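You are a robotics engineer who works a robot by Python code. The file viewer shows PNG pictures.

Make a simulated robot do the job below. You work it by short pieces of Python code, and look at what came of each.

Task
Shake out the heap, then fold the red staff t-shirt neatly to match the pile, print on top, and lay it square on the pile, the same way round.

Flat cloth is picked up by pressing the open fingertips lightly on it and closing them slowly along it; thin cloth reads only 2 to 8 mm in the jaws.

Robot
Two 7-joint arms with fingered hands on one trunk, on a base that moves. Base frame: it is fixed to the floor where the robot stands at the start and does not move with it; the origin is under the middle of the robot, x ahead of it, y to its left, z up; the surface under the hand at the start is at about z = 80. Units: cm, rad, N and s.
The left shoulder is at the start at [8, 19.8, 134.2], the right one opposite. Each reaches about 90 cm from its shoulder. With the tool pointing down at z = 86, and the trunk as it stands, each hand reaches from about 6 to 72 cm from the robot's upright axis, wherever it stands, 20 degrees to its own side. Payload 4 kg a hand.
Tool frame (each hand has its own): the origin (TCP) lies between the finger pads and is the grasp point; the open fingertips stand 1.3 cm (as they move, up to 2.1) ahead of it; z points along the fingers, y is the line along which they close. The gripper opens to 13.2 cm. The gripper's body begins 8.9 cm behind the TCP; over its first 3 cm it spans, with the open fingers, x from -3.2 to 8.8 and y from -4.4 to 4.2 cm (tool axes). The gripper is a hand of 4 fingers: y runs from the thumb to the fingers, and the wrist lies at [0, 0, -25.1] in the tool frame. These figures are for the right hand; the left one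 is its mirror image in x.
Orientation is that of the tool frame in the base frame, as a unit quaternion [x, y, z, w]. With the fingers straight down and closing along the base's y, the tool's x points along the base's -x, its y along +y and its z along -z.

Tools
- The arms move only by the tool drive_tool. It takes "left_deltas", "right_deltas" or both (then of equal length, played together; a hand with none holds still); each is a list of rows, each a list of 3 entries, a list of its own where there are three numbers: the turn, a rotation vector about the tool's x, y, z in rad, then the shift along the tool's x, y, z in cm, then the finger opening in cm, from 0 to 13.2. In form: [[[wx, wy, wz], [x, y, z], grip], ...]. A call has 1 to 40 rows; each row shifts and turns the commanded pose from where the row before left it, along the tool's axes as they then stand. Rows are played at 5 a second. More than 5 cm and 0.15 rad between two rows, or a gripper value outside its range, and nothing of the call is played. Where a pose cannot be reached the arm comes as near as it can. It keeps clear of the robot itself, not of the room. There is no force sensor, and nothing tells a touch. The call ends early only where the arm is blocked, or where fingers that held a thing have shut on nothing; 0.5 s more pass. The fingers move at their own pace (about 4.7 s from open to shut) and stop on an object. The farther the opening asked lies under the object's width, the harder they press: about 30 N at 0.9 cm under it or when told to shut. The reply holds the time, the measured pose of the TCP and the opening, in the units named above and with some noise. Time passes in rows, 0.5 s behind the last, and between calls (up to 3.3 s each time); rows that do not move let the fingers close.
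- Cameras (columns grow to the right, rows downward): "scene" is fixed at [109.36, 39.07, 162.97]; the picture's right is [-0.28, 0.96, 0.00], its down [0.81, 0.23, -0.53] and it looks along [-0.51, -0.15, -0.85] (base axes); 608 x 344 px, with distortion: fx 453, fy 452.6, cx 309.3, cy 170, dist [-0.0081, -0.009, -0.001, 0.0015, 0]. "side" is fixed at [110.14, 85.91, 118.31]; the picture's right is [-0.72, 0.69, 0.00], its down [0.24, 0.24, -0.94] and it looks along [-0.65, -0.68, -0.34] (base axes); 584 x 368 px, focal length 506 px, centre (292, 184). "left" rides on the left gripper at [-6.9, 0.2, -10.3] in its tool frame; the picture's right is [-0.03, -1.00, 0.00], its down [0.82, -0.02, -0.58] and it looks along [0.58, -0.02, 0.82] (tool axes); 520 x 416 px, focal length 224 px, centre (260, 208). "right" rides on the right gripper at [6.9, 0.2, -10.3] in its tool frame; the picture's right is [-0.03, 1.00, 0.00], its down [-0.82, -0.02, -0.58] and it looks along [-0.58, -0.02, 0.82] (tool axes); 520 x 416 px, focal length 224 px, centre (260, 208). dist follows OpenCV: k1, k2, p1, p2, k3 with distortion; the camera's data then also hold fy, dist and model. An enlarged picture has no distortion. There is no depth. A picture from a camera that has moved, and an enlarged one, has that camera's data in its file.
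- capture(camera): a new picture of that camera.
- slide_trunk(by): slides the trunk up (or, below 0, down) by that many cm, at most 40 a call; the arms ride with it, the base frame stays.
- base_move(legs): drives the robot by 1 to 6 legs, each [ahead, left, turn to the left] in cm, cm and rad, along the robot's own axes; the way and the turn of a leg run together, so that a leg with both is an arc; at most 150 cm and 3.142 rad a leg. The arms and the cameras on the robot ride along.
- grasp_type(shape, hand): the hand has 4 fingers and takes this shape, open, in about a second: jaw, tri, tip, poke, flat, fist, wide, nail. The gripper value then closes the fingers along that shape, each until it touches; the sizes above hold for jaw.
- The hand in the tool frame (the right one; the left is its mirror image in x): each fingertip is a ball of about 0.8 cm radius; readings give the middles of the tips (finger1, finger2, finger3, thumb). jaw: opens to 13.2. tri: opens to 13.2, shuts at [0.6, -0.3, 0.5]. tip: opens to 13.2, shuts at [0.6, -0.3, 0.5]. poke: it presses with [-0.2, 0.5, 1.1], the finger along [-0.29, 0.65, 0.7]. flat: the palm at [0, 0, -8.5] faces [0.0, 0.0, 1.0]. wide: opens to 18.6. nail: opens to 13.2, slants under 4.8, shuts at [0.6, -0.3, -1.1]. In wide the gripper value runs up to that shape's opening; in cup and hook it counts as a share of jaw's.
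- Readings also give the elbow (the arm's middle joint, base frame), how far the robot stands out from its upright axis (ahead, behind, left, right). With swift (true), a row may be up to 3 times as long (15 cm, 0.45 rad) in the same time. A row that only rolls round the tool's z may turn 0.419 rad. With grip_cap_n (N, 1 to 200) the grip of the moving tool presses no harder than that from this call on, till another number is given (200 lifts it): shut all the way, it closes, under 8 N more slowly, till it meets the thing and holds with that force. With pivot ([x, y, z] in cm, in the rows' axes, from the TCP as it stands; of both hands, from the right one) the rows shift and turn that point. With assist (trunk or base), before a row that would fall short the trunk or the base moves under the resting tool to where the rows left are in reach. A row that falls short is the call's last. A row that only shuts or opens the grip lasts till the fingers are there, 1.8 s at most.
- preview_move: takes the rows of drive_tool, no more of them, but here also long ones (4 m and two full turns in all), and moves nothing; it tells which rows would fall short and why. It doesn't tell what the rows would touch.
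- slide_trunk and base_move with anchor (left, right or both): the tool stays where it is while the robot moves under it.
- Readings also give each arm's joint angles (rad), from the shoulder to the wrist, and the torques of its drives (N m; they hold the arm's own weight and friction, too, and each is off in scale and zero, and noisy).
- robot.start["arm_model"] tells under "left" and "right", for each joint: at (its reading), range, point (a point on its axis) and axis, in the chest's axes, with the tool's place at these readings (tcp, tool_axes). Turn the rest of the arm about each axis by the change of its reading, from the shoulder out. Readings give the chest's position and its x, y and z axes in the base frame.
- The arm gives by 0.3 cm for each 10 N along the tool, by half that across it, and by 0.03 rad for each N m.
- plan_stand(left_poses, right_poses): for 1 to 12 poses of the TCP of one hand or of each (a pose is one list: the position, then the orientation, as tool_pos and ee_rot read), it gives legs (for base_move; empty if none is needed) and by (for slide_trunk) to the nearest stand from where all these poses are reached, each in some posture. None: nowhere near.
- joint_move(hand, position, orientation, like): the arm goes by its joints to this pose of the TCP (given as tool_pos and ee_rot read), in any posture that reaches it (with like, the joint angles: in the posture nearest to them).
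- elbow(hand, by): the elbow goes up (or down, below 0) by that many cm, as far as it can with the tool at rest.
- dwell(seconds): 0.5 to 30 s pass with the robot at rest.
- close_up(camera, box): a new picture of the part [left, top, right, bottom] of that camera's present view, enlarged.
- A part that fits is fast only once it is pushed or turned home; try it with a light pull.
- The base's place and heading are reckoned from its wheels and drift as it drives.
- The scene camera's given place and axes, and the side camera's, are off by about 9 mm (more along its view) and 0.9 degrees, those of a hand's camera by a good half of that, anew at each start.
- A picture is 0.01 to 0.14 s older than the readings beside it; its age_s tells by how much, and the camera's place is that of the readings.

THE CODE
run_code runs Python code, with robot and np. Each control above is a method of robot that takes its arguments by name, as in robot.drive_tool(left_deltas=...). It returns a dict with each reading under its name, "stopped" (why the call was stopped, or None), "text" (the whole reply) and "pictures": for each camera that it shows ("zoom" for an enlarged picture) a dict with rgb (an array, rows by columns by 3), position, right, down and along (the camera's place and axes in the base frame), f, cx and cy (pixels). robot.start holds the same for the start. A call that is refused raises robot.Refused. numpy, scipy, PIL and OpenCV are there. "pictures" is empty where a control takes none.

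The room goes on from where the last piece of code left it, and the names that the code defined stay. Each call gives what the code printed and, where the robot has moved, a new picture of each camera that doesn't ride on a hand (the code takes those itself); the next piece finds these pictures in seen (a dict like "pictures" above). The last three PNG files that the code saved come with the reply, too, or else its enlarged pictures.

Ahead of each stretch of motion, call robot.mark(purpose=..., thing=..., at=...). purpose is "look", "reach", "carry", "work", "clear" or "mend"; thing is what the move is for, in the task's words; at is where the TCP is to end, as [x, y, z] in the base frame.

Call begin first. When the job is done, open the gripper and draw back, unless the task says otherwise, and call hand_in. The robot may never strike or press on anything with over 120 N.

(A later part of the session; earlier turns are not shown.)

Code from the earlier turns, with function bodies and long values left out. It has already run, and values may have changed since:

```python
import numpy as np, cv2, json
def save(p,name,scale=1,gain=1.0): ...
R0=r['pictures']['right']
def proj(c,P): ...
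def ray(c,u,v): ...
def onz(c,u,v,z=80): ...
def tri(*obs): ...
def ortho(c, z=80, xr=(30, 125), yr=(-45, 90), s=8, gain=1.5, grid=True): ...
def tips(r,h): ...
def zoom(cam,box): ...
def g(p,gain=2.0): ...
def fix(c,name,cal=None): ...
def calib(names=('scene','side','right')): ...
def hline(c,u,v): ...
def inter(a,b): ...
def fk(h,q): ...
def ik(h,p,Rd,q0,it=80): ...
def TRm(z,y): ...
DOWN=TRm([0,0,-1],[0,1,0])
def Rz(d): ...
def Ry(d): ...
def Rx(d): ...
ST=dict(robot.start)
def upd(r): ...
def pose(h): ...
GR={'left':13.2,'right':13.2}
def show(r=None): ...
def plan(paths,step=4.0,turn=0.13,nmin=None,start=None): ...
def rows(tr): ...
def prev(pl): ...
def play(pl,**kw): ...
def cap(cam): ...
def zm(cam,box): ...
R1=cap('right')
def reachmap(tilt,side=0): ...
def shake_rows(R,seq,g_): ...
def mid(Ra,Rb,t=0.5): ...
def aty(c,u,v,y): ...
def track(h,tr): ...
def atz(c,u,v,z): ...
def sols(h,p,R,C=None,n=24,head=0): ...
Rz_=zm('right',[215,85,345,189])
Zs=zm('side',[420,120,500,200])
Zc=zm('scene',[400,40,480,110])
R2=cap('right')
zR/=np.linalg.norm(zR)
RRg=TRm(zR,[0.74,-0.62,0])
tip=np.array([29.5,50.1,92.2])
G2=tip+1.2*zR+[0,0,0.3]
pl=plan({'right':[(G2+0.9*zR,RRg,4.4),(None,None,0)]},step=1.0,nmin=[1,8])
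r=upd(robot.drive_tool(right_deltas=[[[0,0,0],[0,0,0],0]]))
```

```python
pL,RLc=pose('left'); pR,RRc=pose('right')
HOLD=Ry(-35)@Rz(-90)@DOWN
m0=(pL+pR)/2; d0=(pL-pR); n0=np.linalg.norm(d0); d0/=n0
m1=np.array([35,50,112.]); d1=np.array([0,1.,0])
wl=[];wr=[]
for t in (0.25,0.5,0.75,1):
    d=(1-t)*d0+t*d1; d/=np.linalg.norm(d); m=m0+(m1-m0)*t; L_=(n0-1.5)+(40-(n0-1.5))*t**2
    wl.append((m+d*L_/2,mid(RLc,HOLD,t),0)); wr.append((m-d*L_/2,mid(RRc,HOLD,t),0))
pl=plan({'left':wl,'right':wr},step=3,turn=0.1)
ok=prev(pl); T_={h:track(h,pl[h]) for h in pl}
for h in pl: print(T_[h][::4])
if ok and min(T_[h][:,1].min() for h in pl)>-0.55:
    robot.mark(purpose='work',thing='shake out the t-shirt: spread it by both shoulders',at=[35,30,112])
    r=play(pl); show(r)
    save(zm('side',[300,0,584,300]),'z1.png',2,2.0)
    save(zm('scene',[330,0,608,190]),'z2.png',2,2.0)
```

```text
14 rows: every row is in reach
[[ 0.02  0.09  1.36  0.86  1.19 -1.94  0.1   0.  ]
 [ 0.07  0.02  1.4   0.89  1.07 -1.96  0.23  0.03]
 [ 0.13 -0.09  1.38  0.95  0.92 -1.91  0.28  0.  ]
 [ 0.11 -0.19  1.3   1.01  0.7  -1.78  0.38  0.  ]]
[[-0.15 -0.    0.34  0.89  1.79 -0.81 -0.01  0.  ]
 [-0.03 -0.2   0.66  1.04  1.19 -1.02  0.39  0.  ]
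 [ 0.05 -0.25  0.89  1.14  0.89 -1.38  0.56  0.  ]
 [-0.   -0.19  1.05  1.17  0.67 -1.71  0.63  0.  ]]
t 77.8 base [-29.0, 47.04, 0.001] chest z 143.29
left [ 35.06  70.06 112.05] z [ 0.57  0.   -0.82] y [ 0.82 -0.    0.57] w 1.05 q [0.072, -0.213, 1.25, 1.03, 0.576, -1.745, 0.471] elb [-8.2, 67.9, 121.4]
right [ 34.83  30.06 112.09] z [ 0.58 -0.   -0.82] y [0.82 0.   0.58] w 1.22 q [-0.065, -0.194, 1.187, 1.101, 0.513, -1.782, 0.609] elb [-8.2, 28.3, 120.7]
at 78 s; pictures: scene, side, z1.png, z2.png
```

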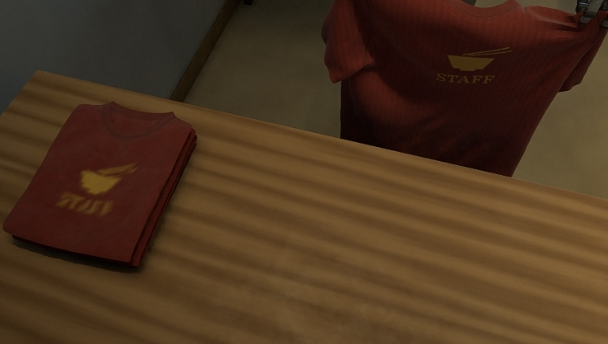

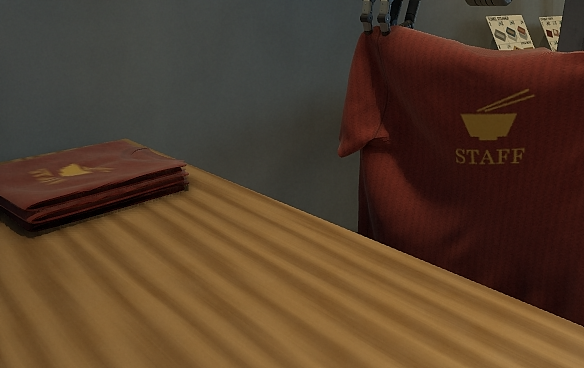

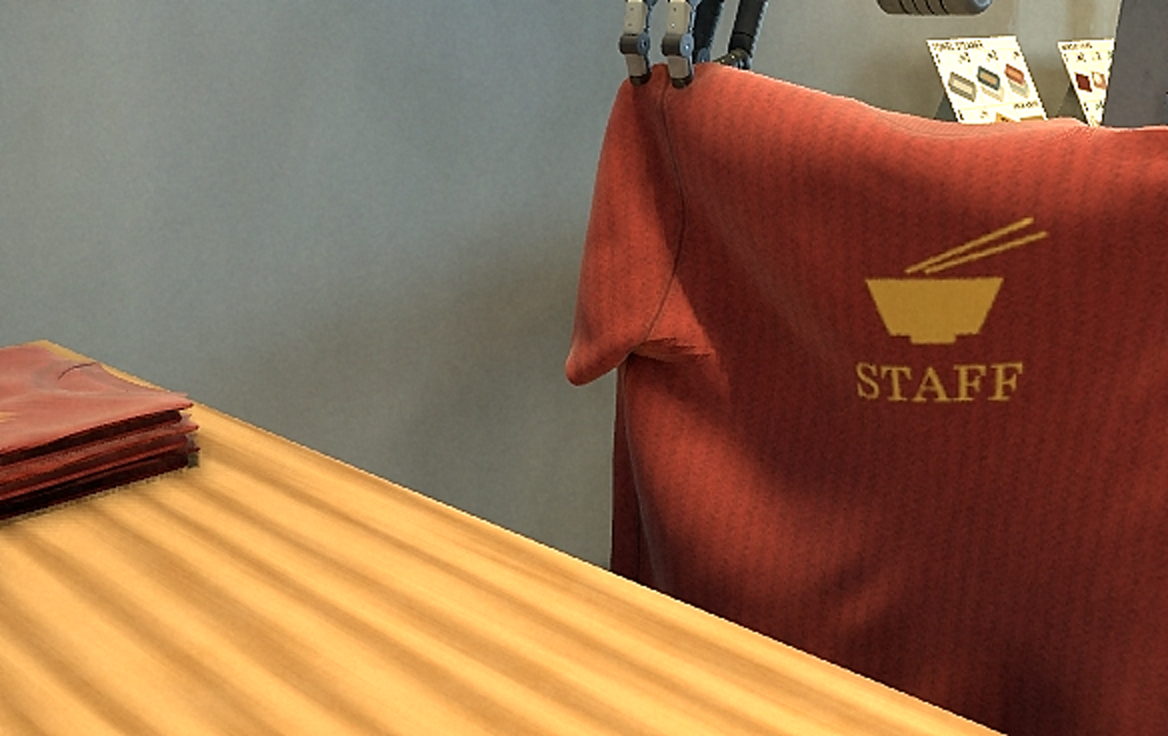

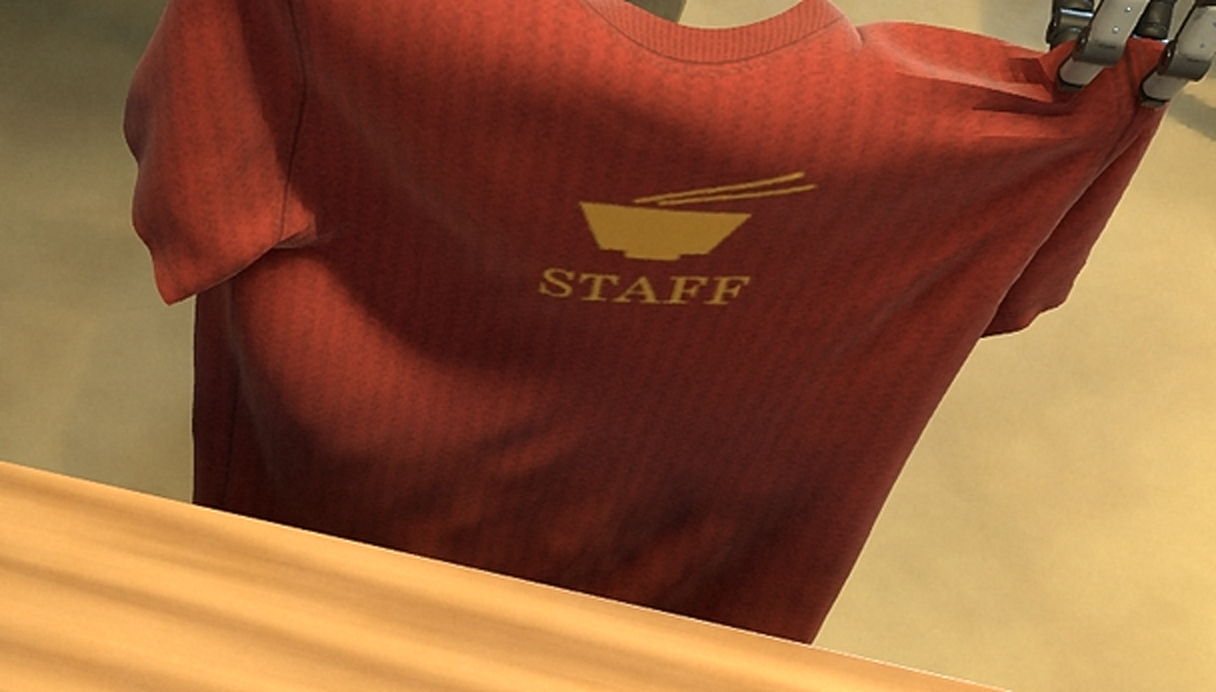

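```python
robot.mark(purpose='work',thing='shake out the t-shirt',at=[35,29.6,112])
seqL=[[0,0.3,9],[0,0,0],[0,0,-11],[0,0,0],[0,0,11],[0,0,0],[0,0,-9],[0,0,0]]
seqR=[[d[0],-d[1],d[2]] for d in seqL]
rl=shake_rows(pose('left')[1],seqL,0); rr=shake_rows(pose('right')[1],seqR,0)
t=robot.preview_move(left_deltas=rl,right_deltas=rr)['text']; print(t[:100])
if t.startswith('every row'):
    r=upd(robot.drive_tool(left_deltas=rl,right_deltas=rr,swift=True)); show(r)
Lc=cap('left'); Rc=cap('right')
save(np.hstack([Lc['rgb'],Rc['rgb']]),'z1.png',1.5,1.5)
save(zm('scene',[310,0,608,190]),'z2.png',2,2.0)
```

```text
every row is in reach
left fingertips at the last pose, as now bent (base frame): [[35.8, 68.5, 112.
t 80.6 base [-29.0, 47.04, 0.001] chest z 143.02
left [ 34.96  70.35 112.13] z [ 0.58  0.   -0.82] y [ 0.82 -0.    0.58] w 1.05 q [0.079, -0.211, 1.251, 1.033, 0.586, -1.756, 0.469] elb [-8.2, 68.0, 121.2]
right [ 34.73  29.73 112.09] z [ 0.58 -0.   -0.82] y [0.82 0.   0.58] w 1.22 q [-0.056, -0.213, 1.229, 1.07, 0.515, -1.77, 0.597] elb [-8.3, 28.2, 120.8]
at 81 s; pictures: scene, side, z1.png, z2.png
```

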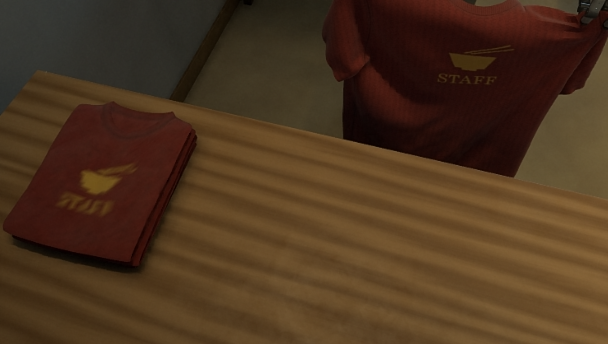

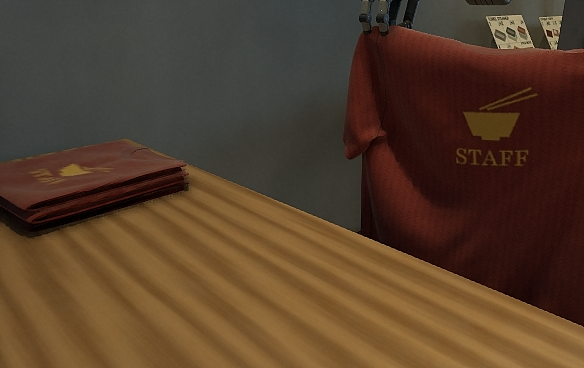

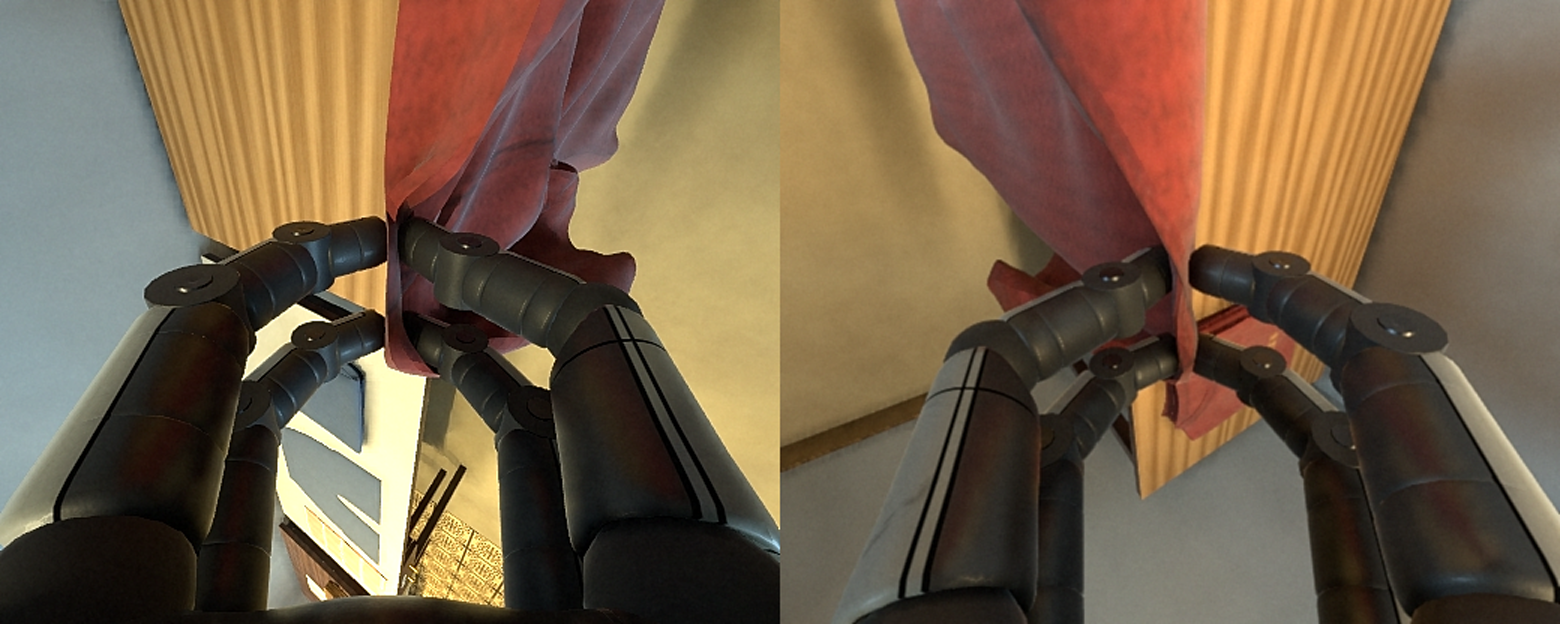

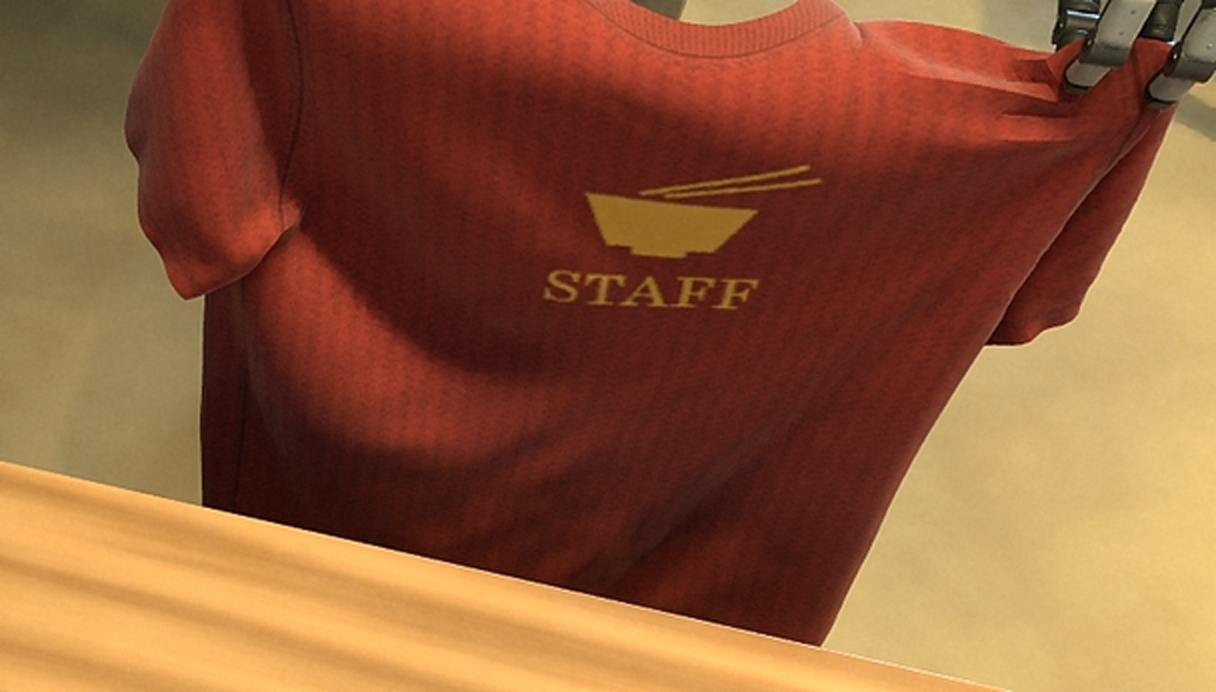

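```python
robot.mark(purpose='carry',thing='red t-shirt: draw it flat onto the table, print down',at=[114,29.7,82.5])
r=upd(robot.slide_trunk(by=-20))
r=upd(robot.base_move(legs=[[65,0,0]])); show(r)
Sc=cap('scene'); Lc=cap('left'); Rc=cap('right')
save(np.hstack([Lc['rgb'],Rc['rgb']]),'z1.png',1.5,1.3)
```

```text
t 89.0 base [34.67, 47.37, -0.0] chest z 123.1
left [98.88 70.06 91.99] z [ 0.57  0.   -0.82] y [ 0.82 -0.01  0.57] w 1.05 q [0.079, -0.199, 1.232, 1.042, 0.586, -1.759, 0.471] elb [55.7, 67.9, 101.1]
right [98.52 29.45 92.04] z [ 0.57 -0.01 -0.82] y [ 0.82 -0.    0.57] w 1.22 q [-0.056, -0.199, 1.21, 1.079, 0.517, -1.777, 0.6] elb [55.5, 28.1, 100.8]
at 89 s; pictures: scene, side, z1.png
```

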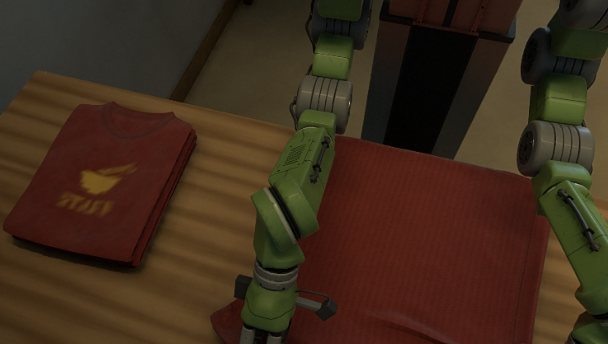

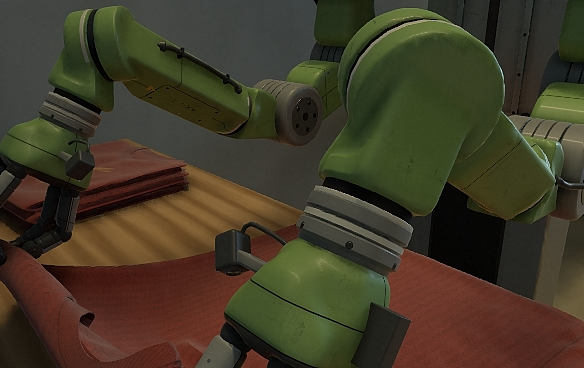

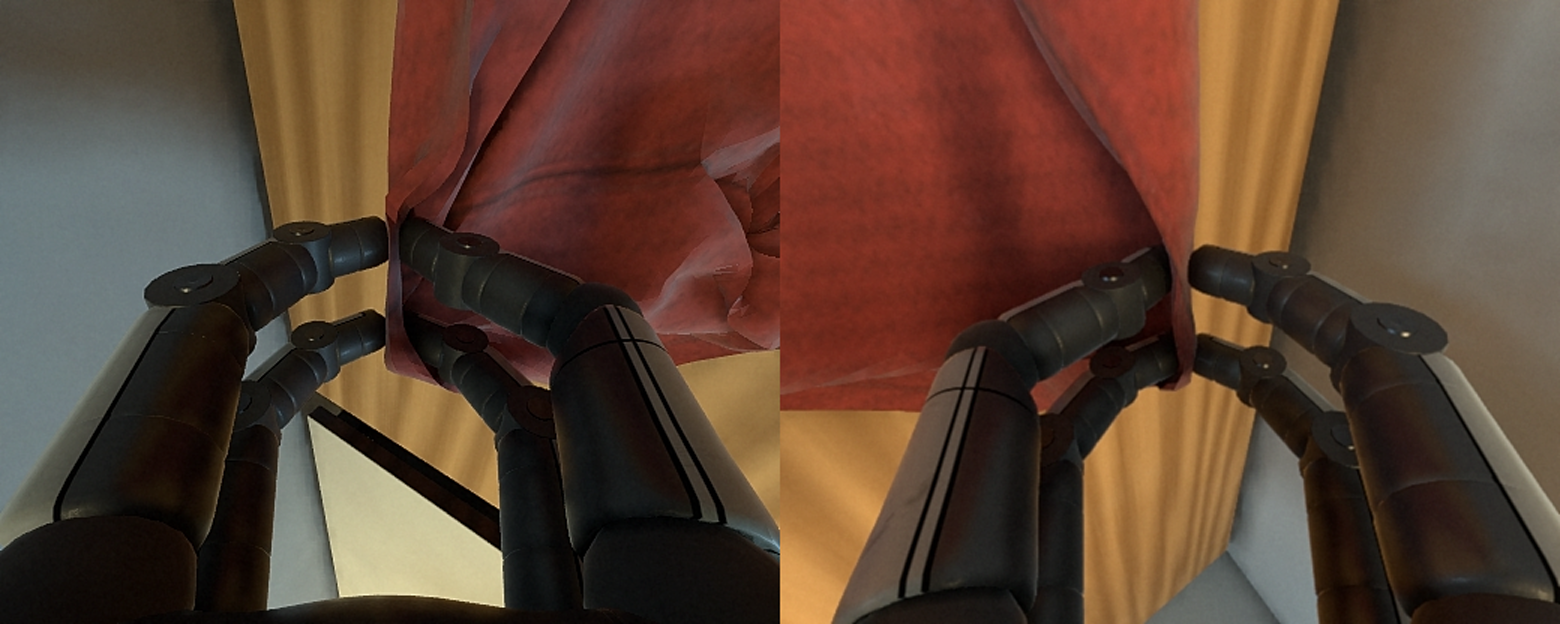

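```python
print('L far edge',[np.round(onz(Lc,u/1.5,v/1.5),1) for u,v in [(234,0),(270,225),(308,398)]])
print('R far edge',[np.round(onz(Rc,(u-780)/1.5,v/1.5),1) for u,v in [(1338,0),(1290,245),(1228,548)]])
print('R1 far edge',[np.round(onz(R1,u/2,v/2),1) for u,v in [(0,626),(400,629),(780,631)]])
print('R0 far edge',[np.round(onz(fix(R0,'right'),u/2,v/2),1) for u,v in [(340,689),(770,694)]])
save(ortho(Sc,xr=(40,110),yr=(-10,100),s=10),'o.png')
Zs=zm('side',[0,170,120,300]); 
im=g(Zs); 
for u,v in proj(Zs,tips(ST,'right')): cv2.circle(im,(int(u),int(v)),3,(255,0,255),-1)
save(im,'z1.png',2)
```

```text
L far edge [array([121.3,  59. ,  80. ]), array([122.2,  76.1,  80. ]), array([121.1, 102. ,  80. ])]
R far edge [array([121.5,  40.7,  80. ]), array([121.5,  21.6,  80. ]), array([120.6, -53.8,  80. ])]
R1 far edge [array([121.3, -18.3,  80. ]), array([122.6,  30. ,  80. ]), array([123.7,  75.7,  80. ])]
R0 far edge [array([121.9, -27.5,  80. ]), array([123.7,  32.8,  80. ])]
at 90 s; pictures: o.png, z1.png
```

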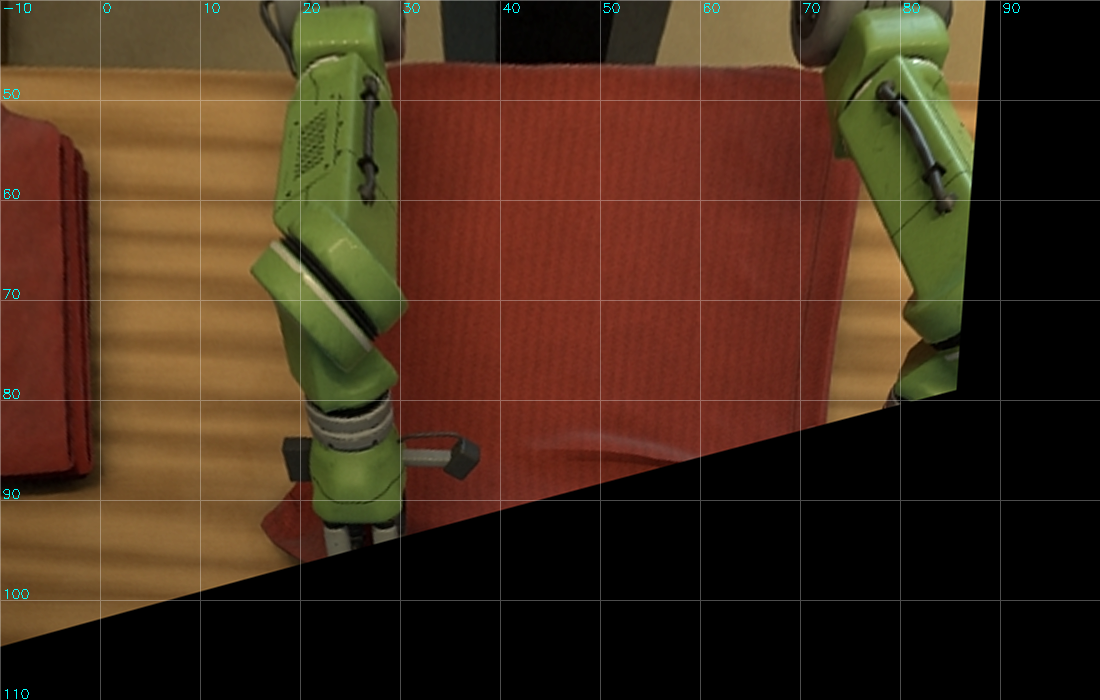

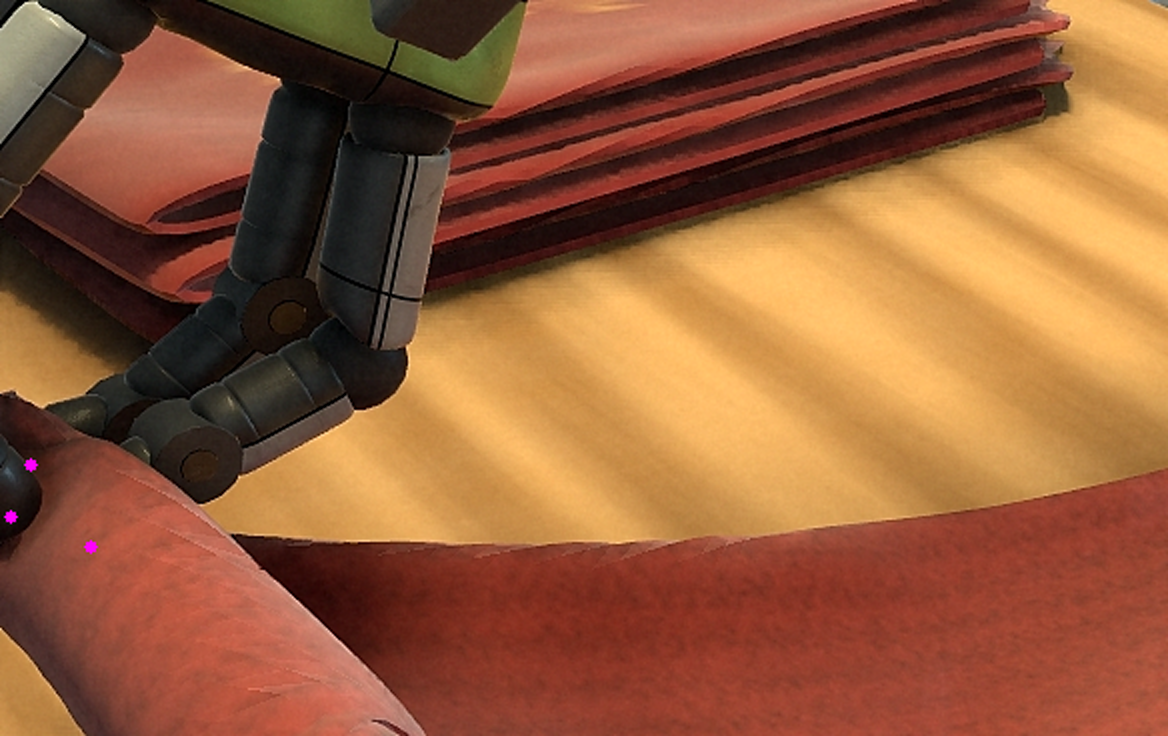

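```python
pl=plan({'left':[([108,70.3,88],HOLD,0),([113.5,70.3,83.3],HOLD,0)],'right':[([108,29.7,88],HOLD,0),([113.5,29.7,83.3],HOLD,0)]},step=2.0)
if prev(pl):
    r=play(pl); show(r)
    Sc=cap('scene'); Lc=cap('left'); Rc=cap('right')
    save(np.hstack([Lc['rgb'],Rc['rgb']]),'z1.png',1.5,1.3)
    save(ortho(Sc,xr=(40,110),yr=(-10,100),s=10),'o.png')
```

```text
9 rows: every row is in reach
t 93.4 base [34.67, 47.37, -0.0] chest z 123.1
left [113.41  70.29  83.39] z [ 0.57  0.   -0.82] y [ 0.82 -0.01  0.57] w 1.05 q [0.063, 0.52, 0.621, 0.527, 0.38, -1.237, 0.267] elb [67.9, 68.4, 104.8]
right [113.51  29.79  83.3 ] z [ 0.57  0.   -0.82] y [0.82 0.   0.57] w 1.22 q [-0.045, 0.538, 0.595, 0.534, 0.314, -1.236, 0.386] elb [68.0, 28.5, 104.8]
at 94 s; pictures: scene, side, z1.png, o.png
```

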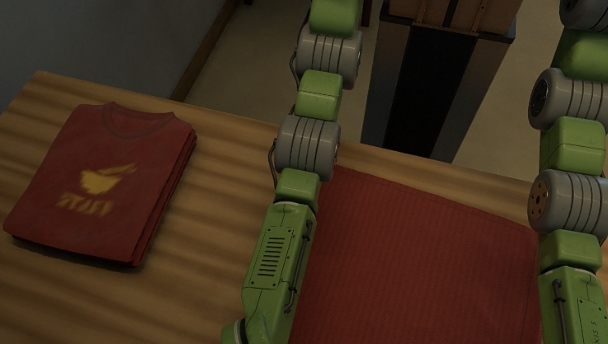

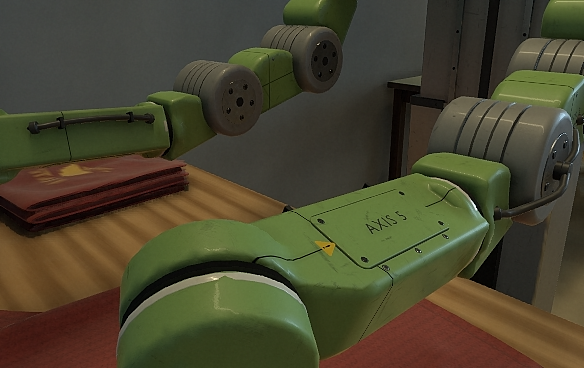

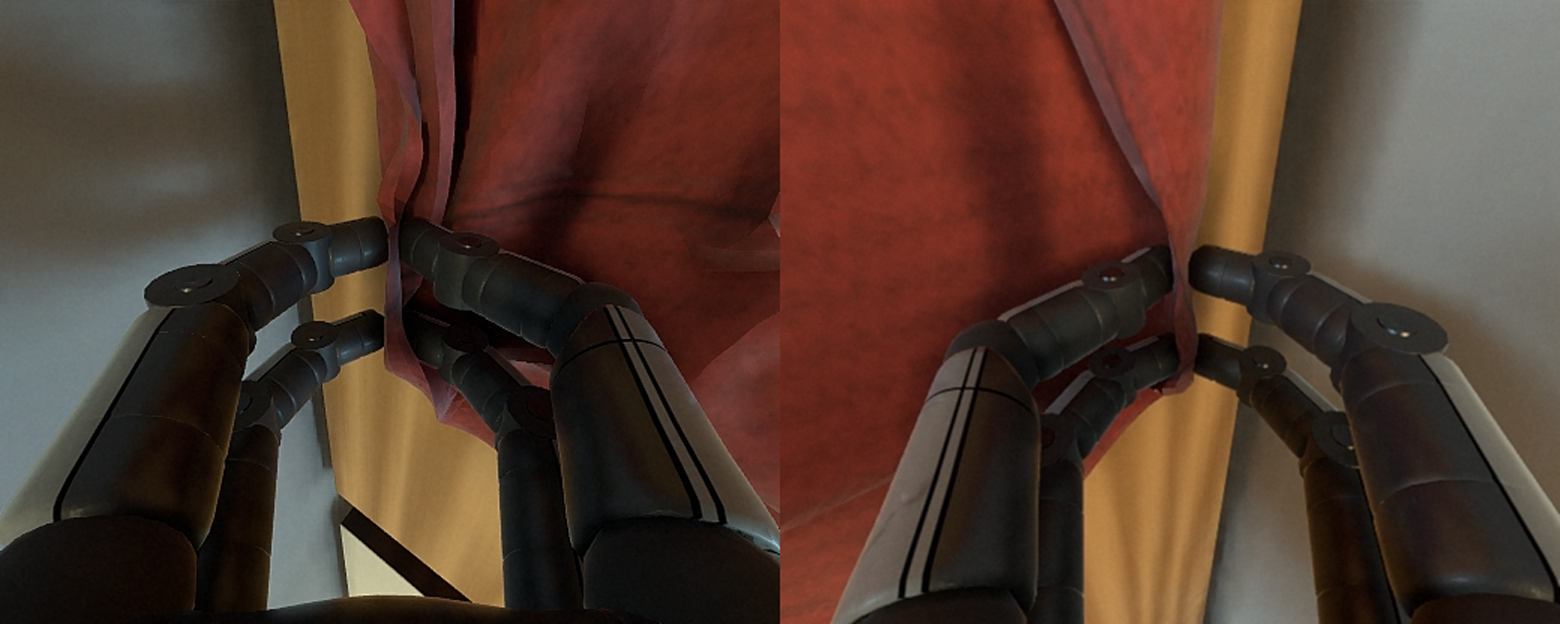

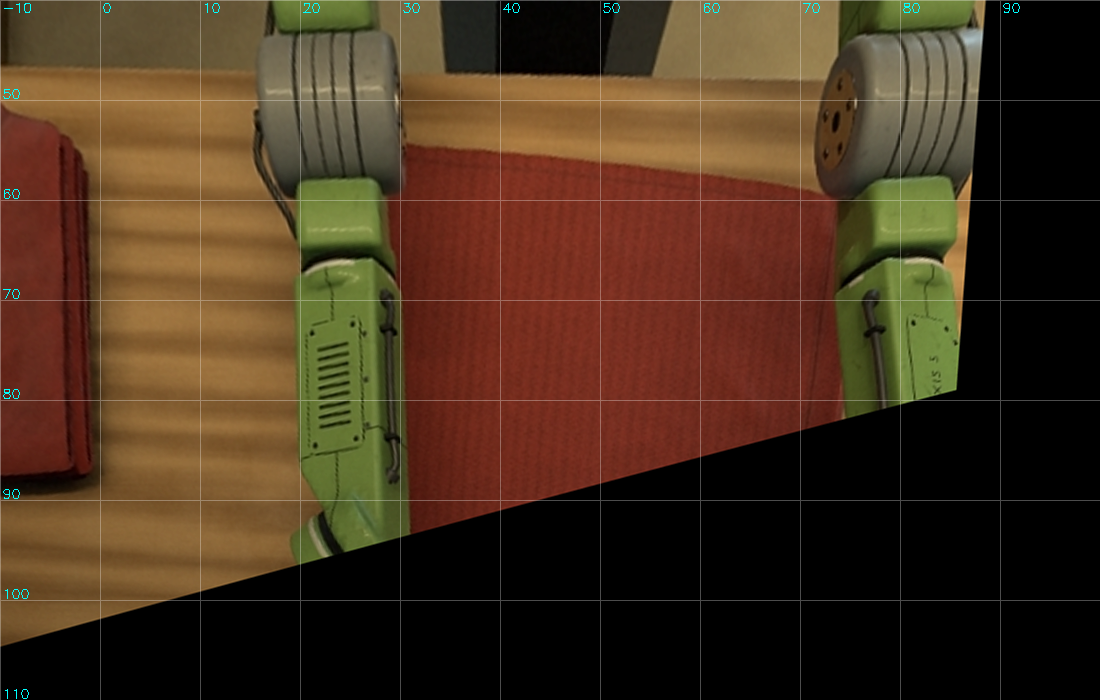

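```python
robot.mark(purpose='clear',thing="t-shirt's shoulders",at=[101,31,103])
r=upd(robot.drive_tool(left_deltas=[[[0,0,0],[0,0,0],3.5]],right_deltas=[[[0,0,0],[0,0,0],3.5]])); GR.update(left=3.5,right=3.5)
RV=Ry(-12)@Rz(-90)@DOWN
pl=plan({'left':[([112,70.3,89],HOLD,4),([101,66,103],RV,5)],'right':[([112,29.7,89],HOLD,4),([101,34,103],RV,5)]},step=[2.5,4])
if prev(pl):
    r=play(pl); show(r)
    Sc=cap('scene'); Lc=cap('left'); Rc=cap('right')
    save(Lc,'l.png',2,1.4); save(Rc,'r.png',2,1.2)
    save(np.hstack([ortho(Rc,xr=(70,130),yr=(0,50),s=12,gain=1.2),ortho(Lc,xr=(70,130),yr=(50,100),s=12)]),'o.png')
```

```text
7 rows: every row is in reach
t 98.1 base [34.68, 47.37, -0.0] chest z 123.07
left [101.13  66.02 103.02] z [ 0.21 -0.   -0.98] y [0.98 0.01 0.21] w 5.0 q [-0.014, 0.543, 1.271, 0.264, 0.887, -2.372, 0.913] elb [67.0, 66.5, 116.2]
right [101.03  34.   103.09] z [ 0.21 -0.   -0.98] y [ 0.98 -0.    0.21] w 4.96 q [-0.129, 0.567, 1.169, 0.377, 0.911, -2.443, 1.058] elb [67.5, 30.5, 115.2]
at 98 s; pictures: scene, side, l.png, r.png, o.png
```

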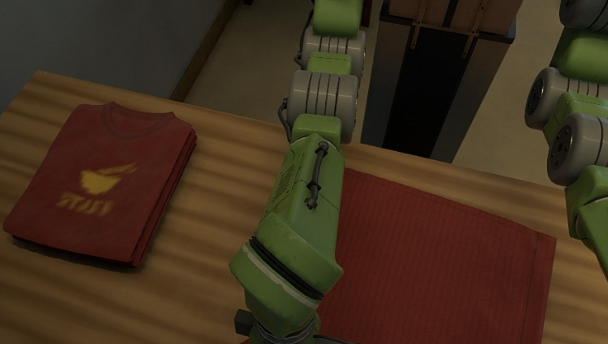

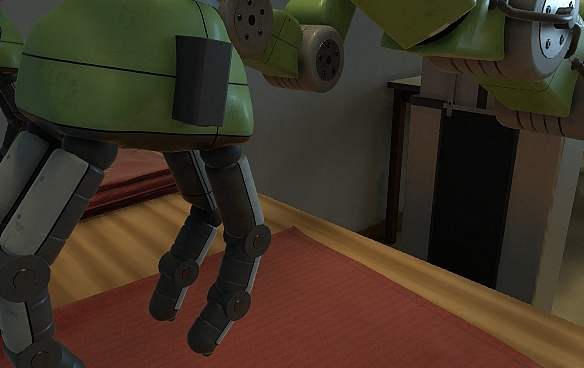

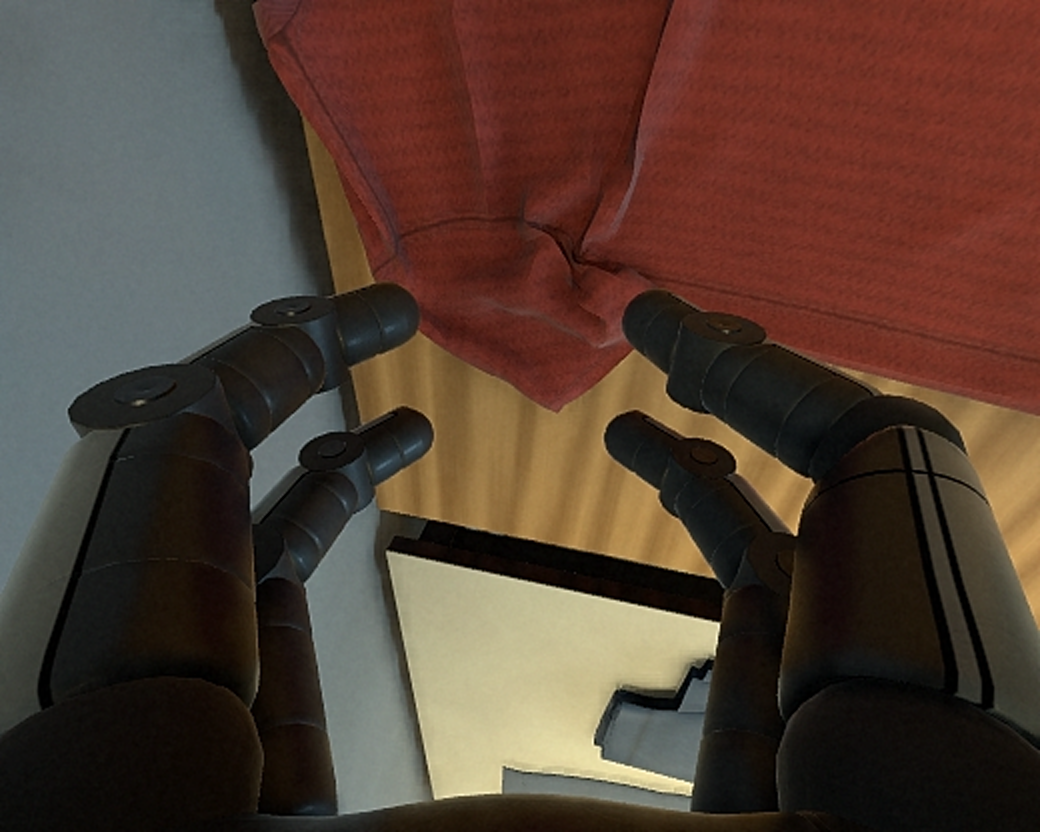

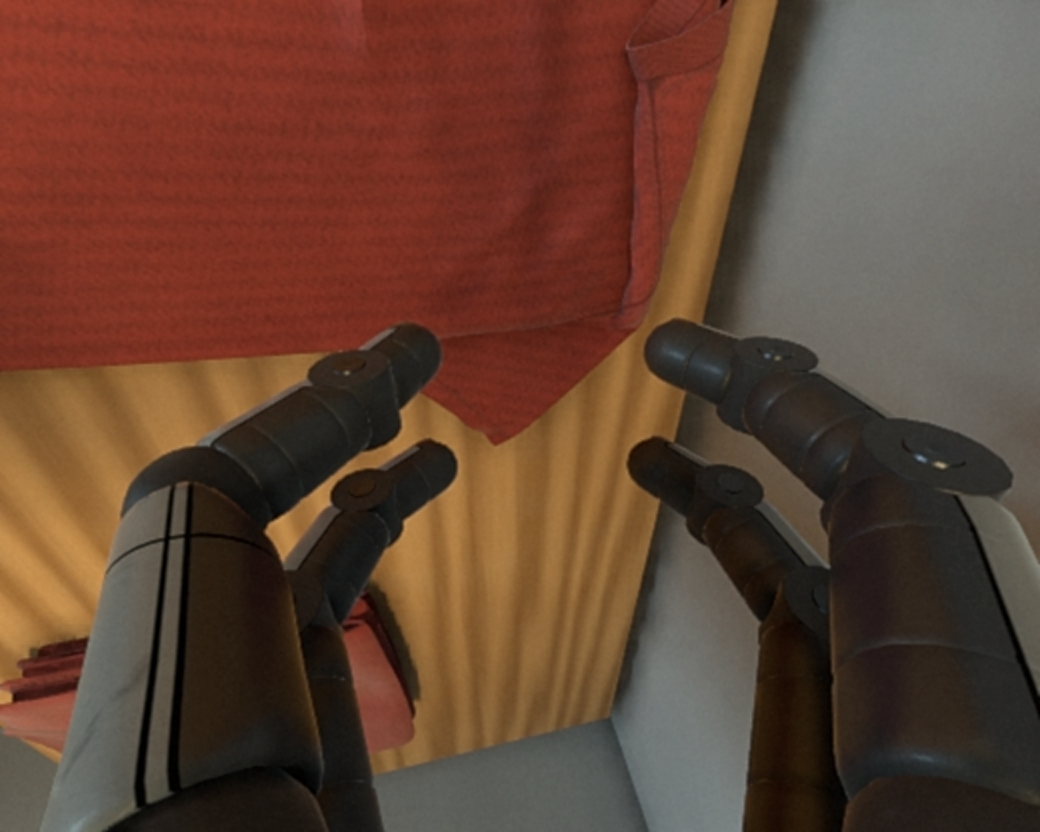

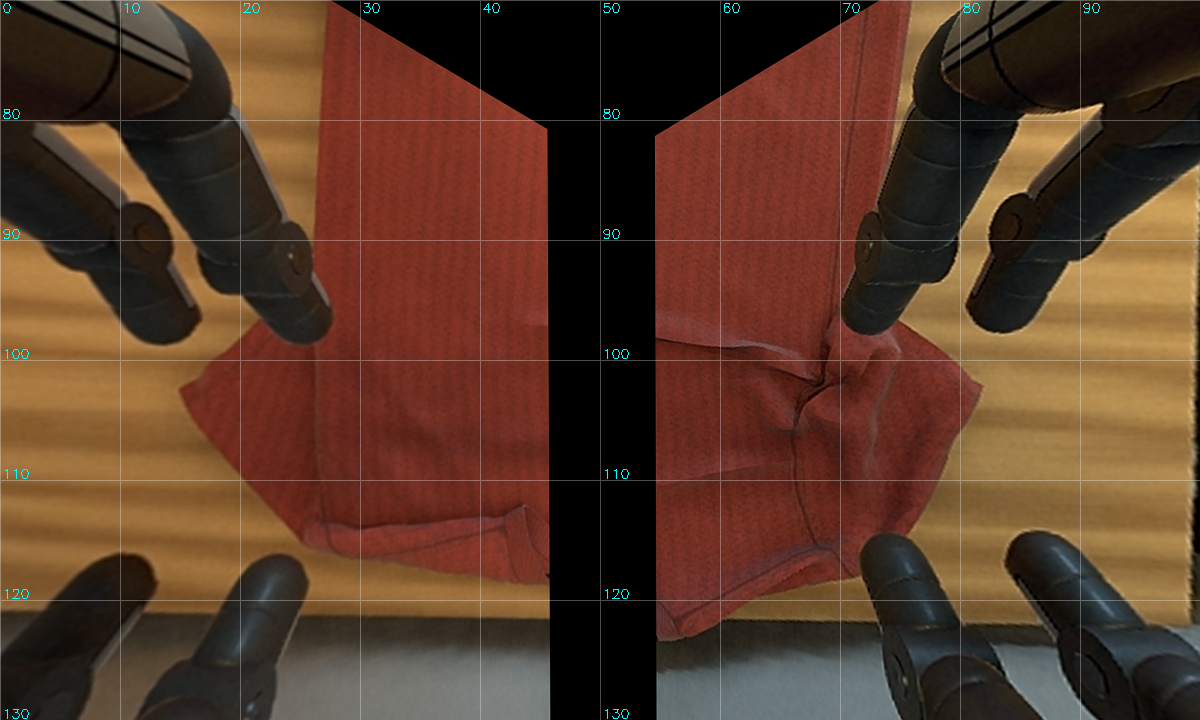

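```python
save(zm('left',[170,70,370,230]),'z1.png',2,1.6)
save(zm('right',[170,80,370,240]),'z2.png',2,1.3)
a=zm('scene',[490,200,590,290]); b=zm('side',[240,200,340,270])
save(np.hstack([g(a,2),g(b,2)[:346]]),'z3.png',1.3)
print(onz(cap('side'),293,227), onz(Sc,557,239))
```

```text
[53.65 27.43 80.  ] [60.43 77.34 80.  ]
at 98 s; pictures: z1.png, z2.png, z3.png
```

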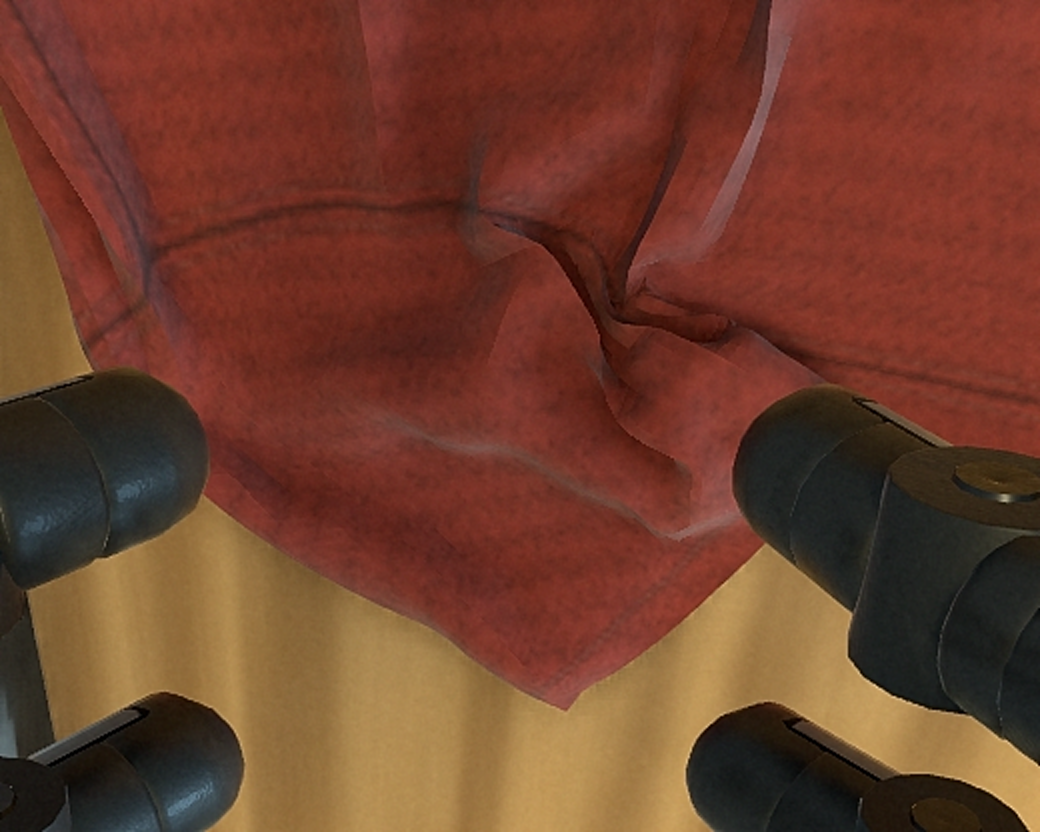

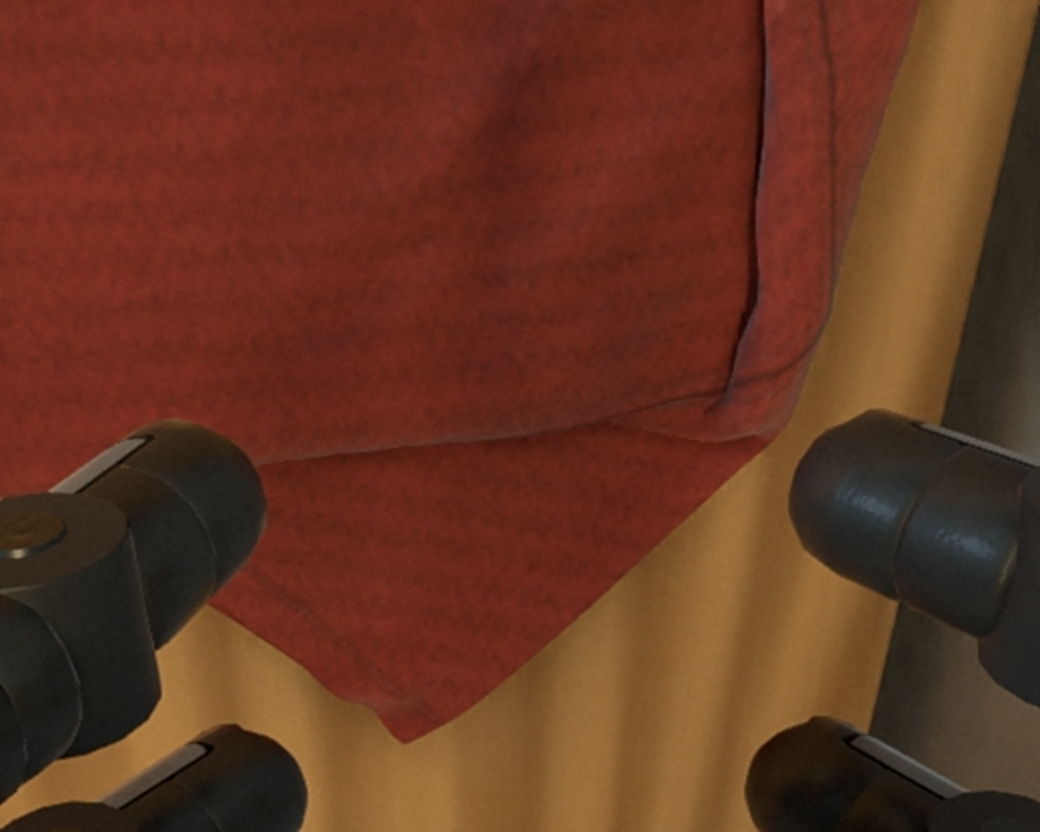

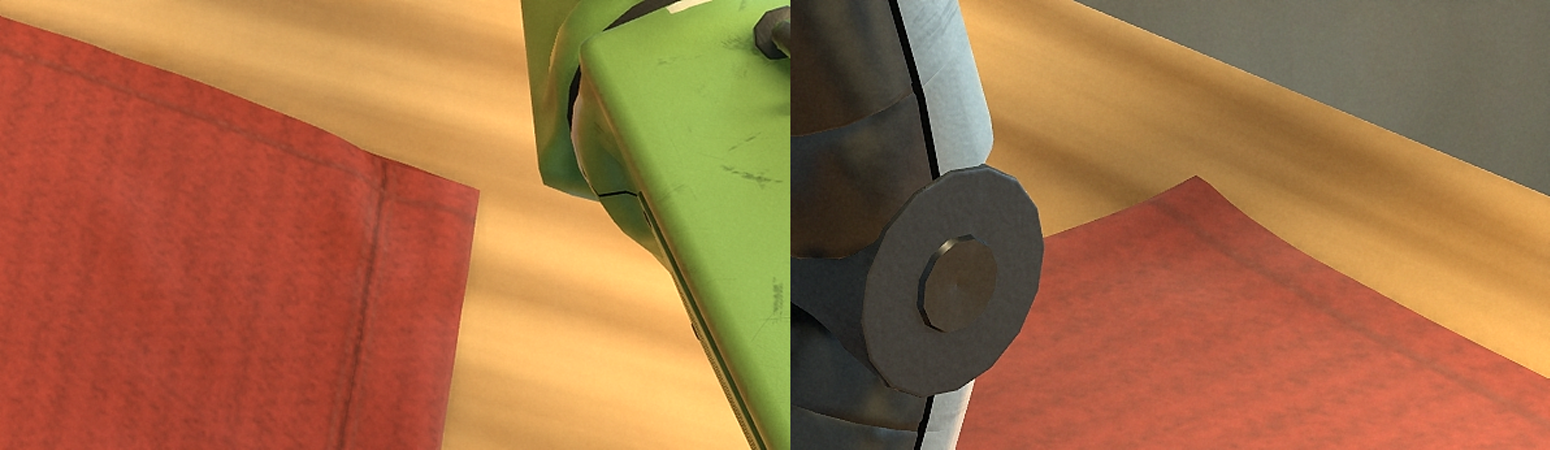

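```python
RX=Rz(-90)@DOWN   # closing along x
robot.mark(purpose='reach',thing="t-shirt's cuffs",at=[102.7,18,81.4])
pl=plan({'left':[([102.3,78.3,87],RX,4.6)],'right':[([102.7,18.3,87],RX,4.6)]},step=4)
if prev(pl):
    r=play(pl); show(r)
    Sc=cap('scene'); Lc=cap('left'); Rc=cap('right')
    save(np.hstack([Lc['rgb'],Rc['rgb']]),'z1.png',1.5,1.3)
    save(np.hstack([ortho(Rc,z=80.3,xr=(88,118),yr=(5,35),s=22,gain=1.2),ortho(Lc,z=80.3,xr=(88,118),yr=(62,92),s=22)]),'o.png')
```

```text
6 rows: every row is in reach
t 99.9 base [34.67, 47.37, -0.0] chest z 123.07
left [102.2   78.26  86.98] z [-0.  0. -1.] y [ 1. -0. -0.] w 4.62 q [0.194, 0.812, 0.62, 0.246, 0.695, -2.061, 0.504] elb [71.6, 72.4, 112.7]
right [102.62  18.22  86.95] z [-0. -0. -1.] y [ 1.  0. -0.] w 4.56 q [0.148, 0.833, 0.534, 0.337, 0.719, -2.105, 0.564] elb [71.9, 22.9, 111.9]
at 100 s; pictures: scene, side, z1.png, o.png
```

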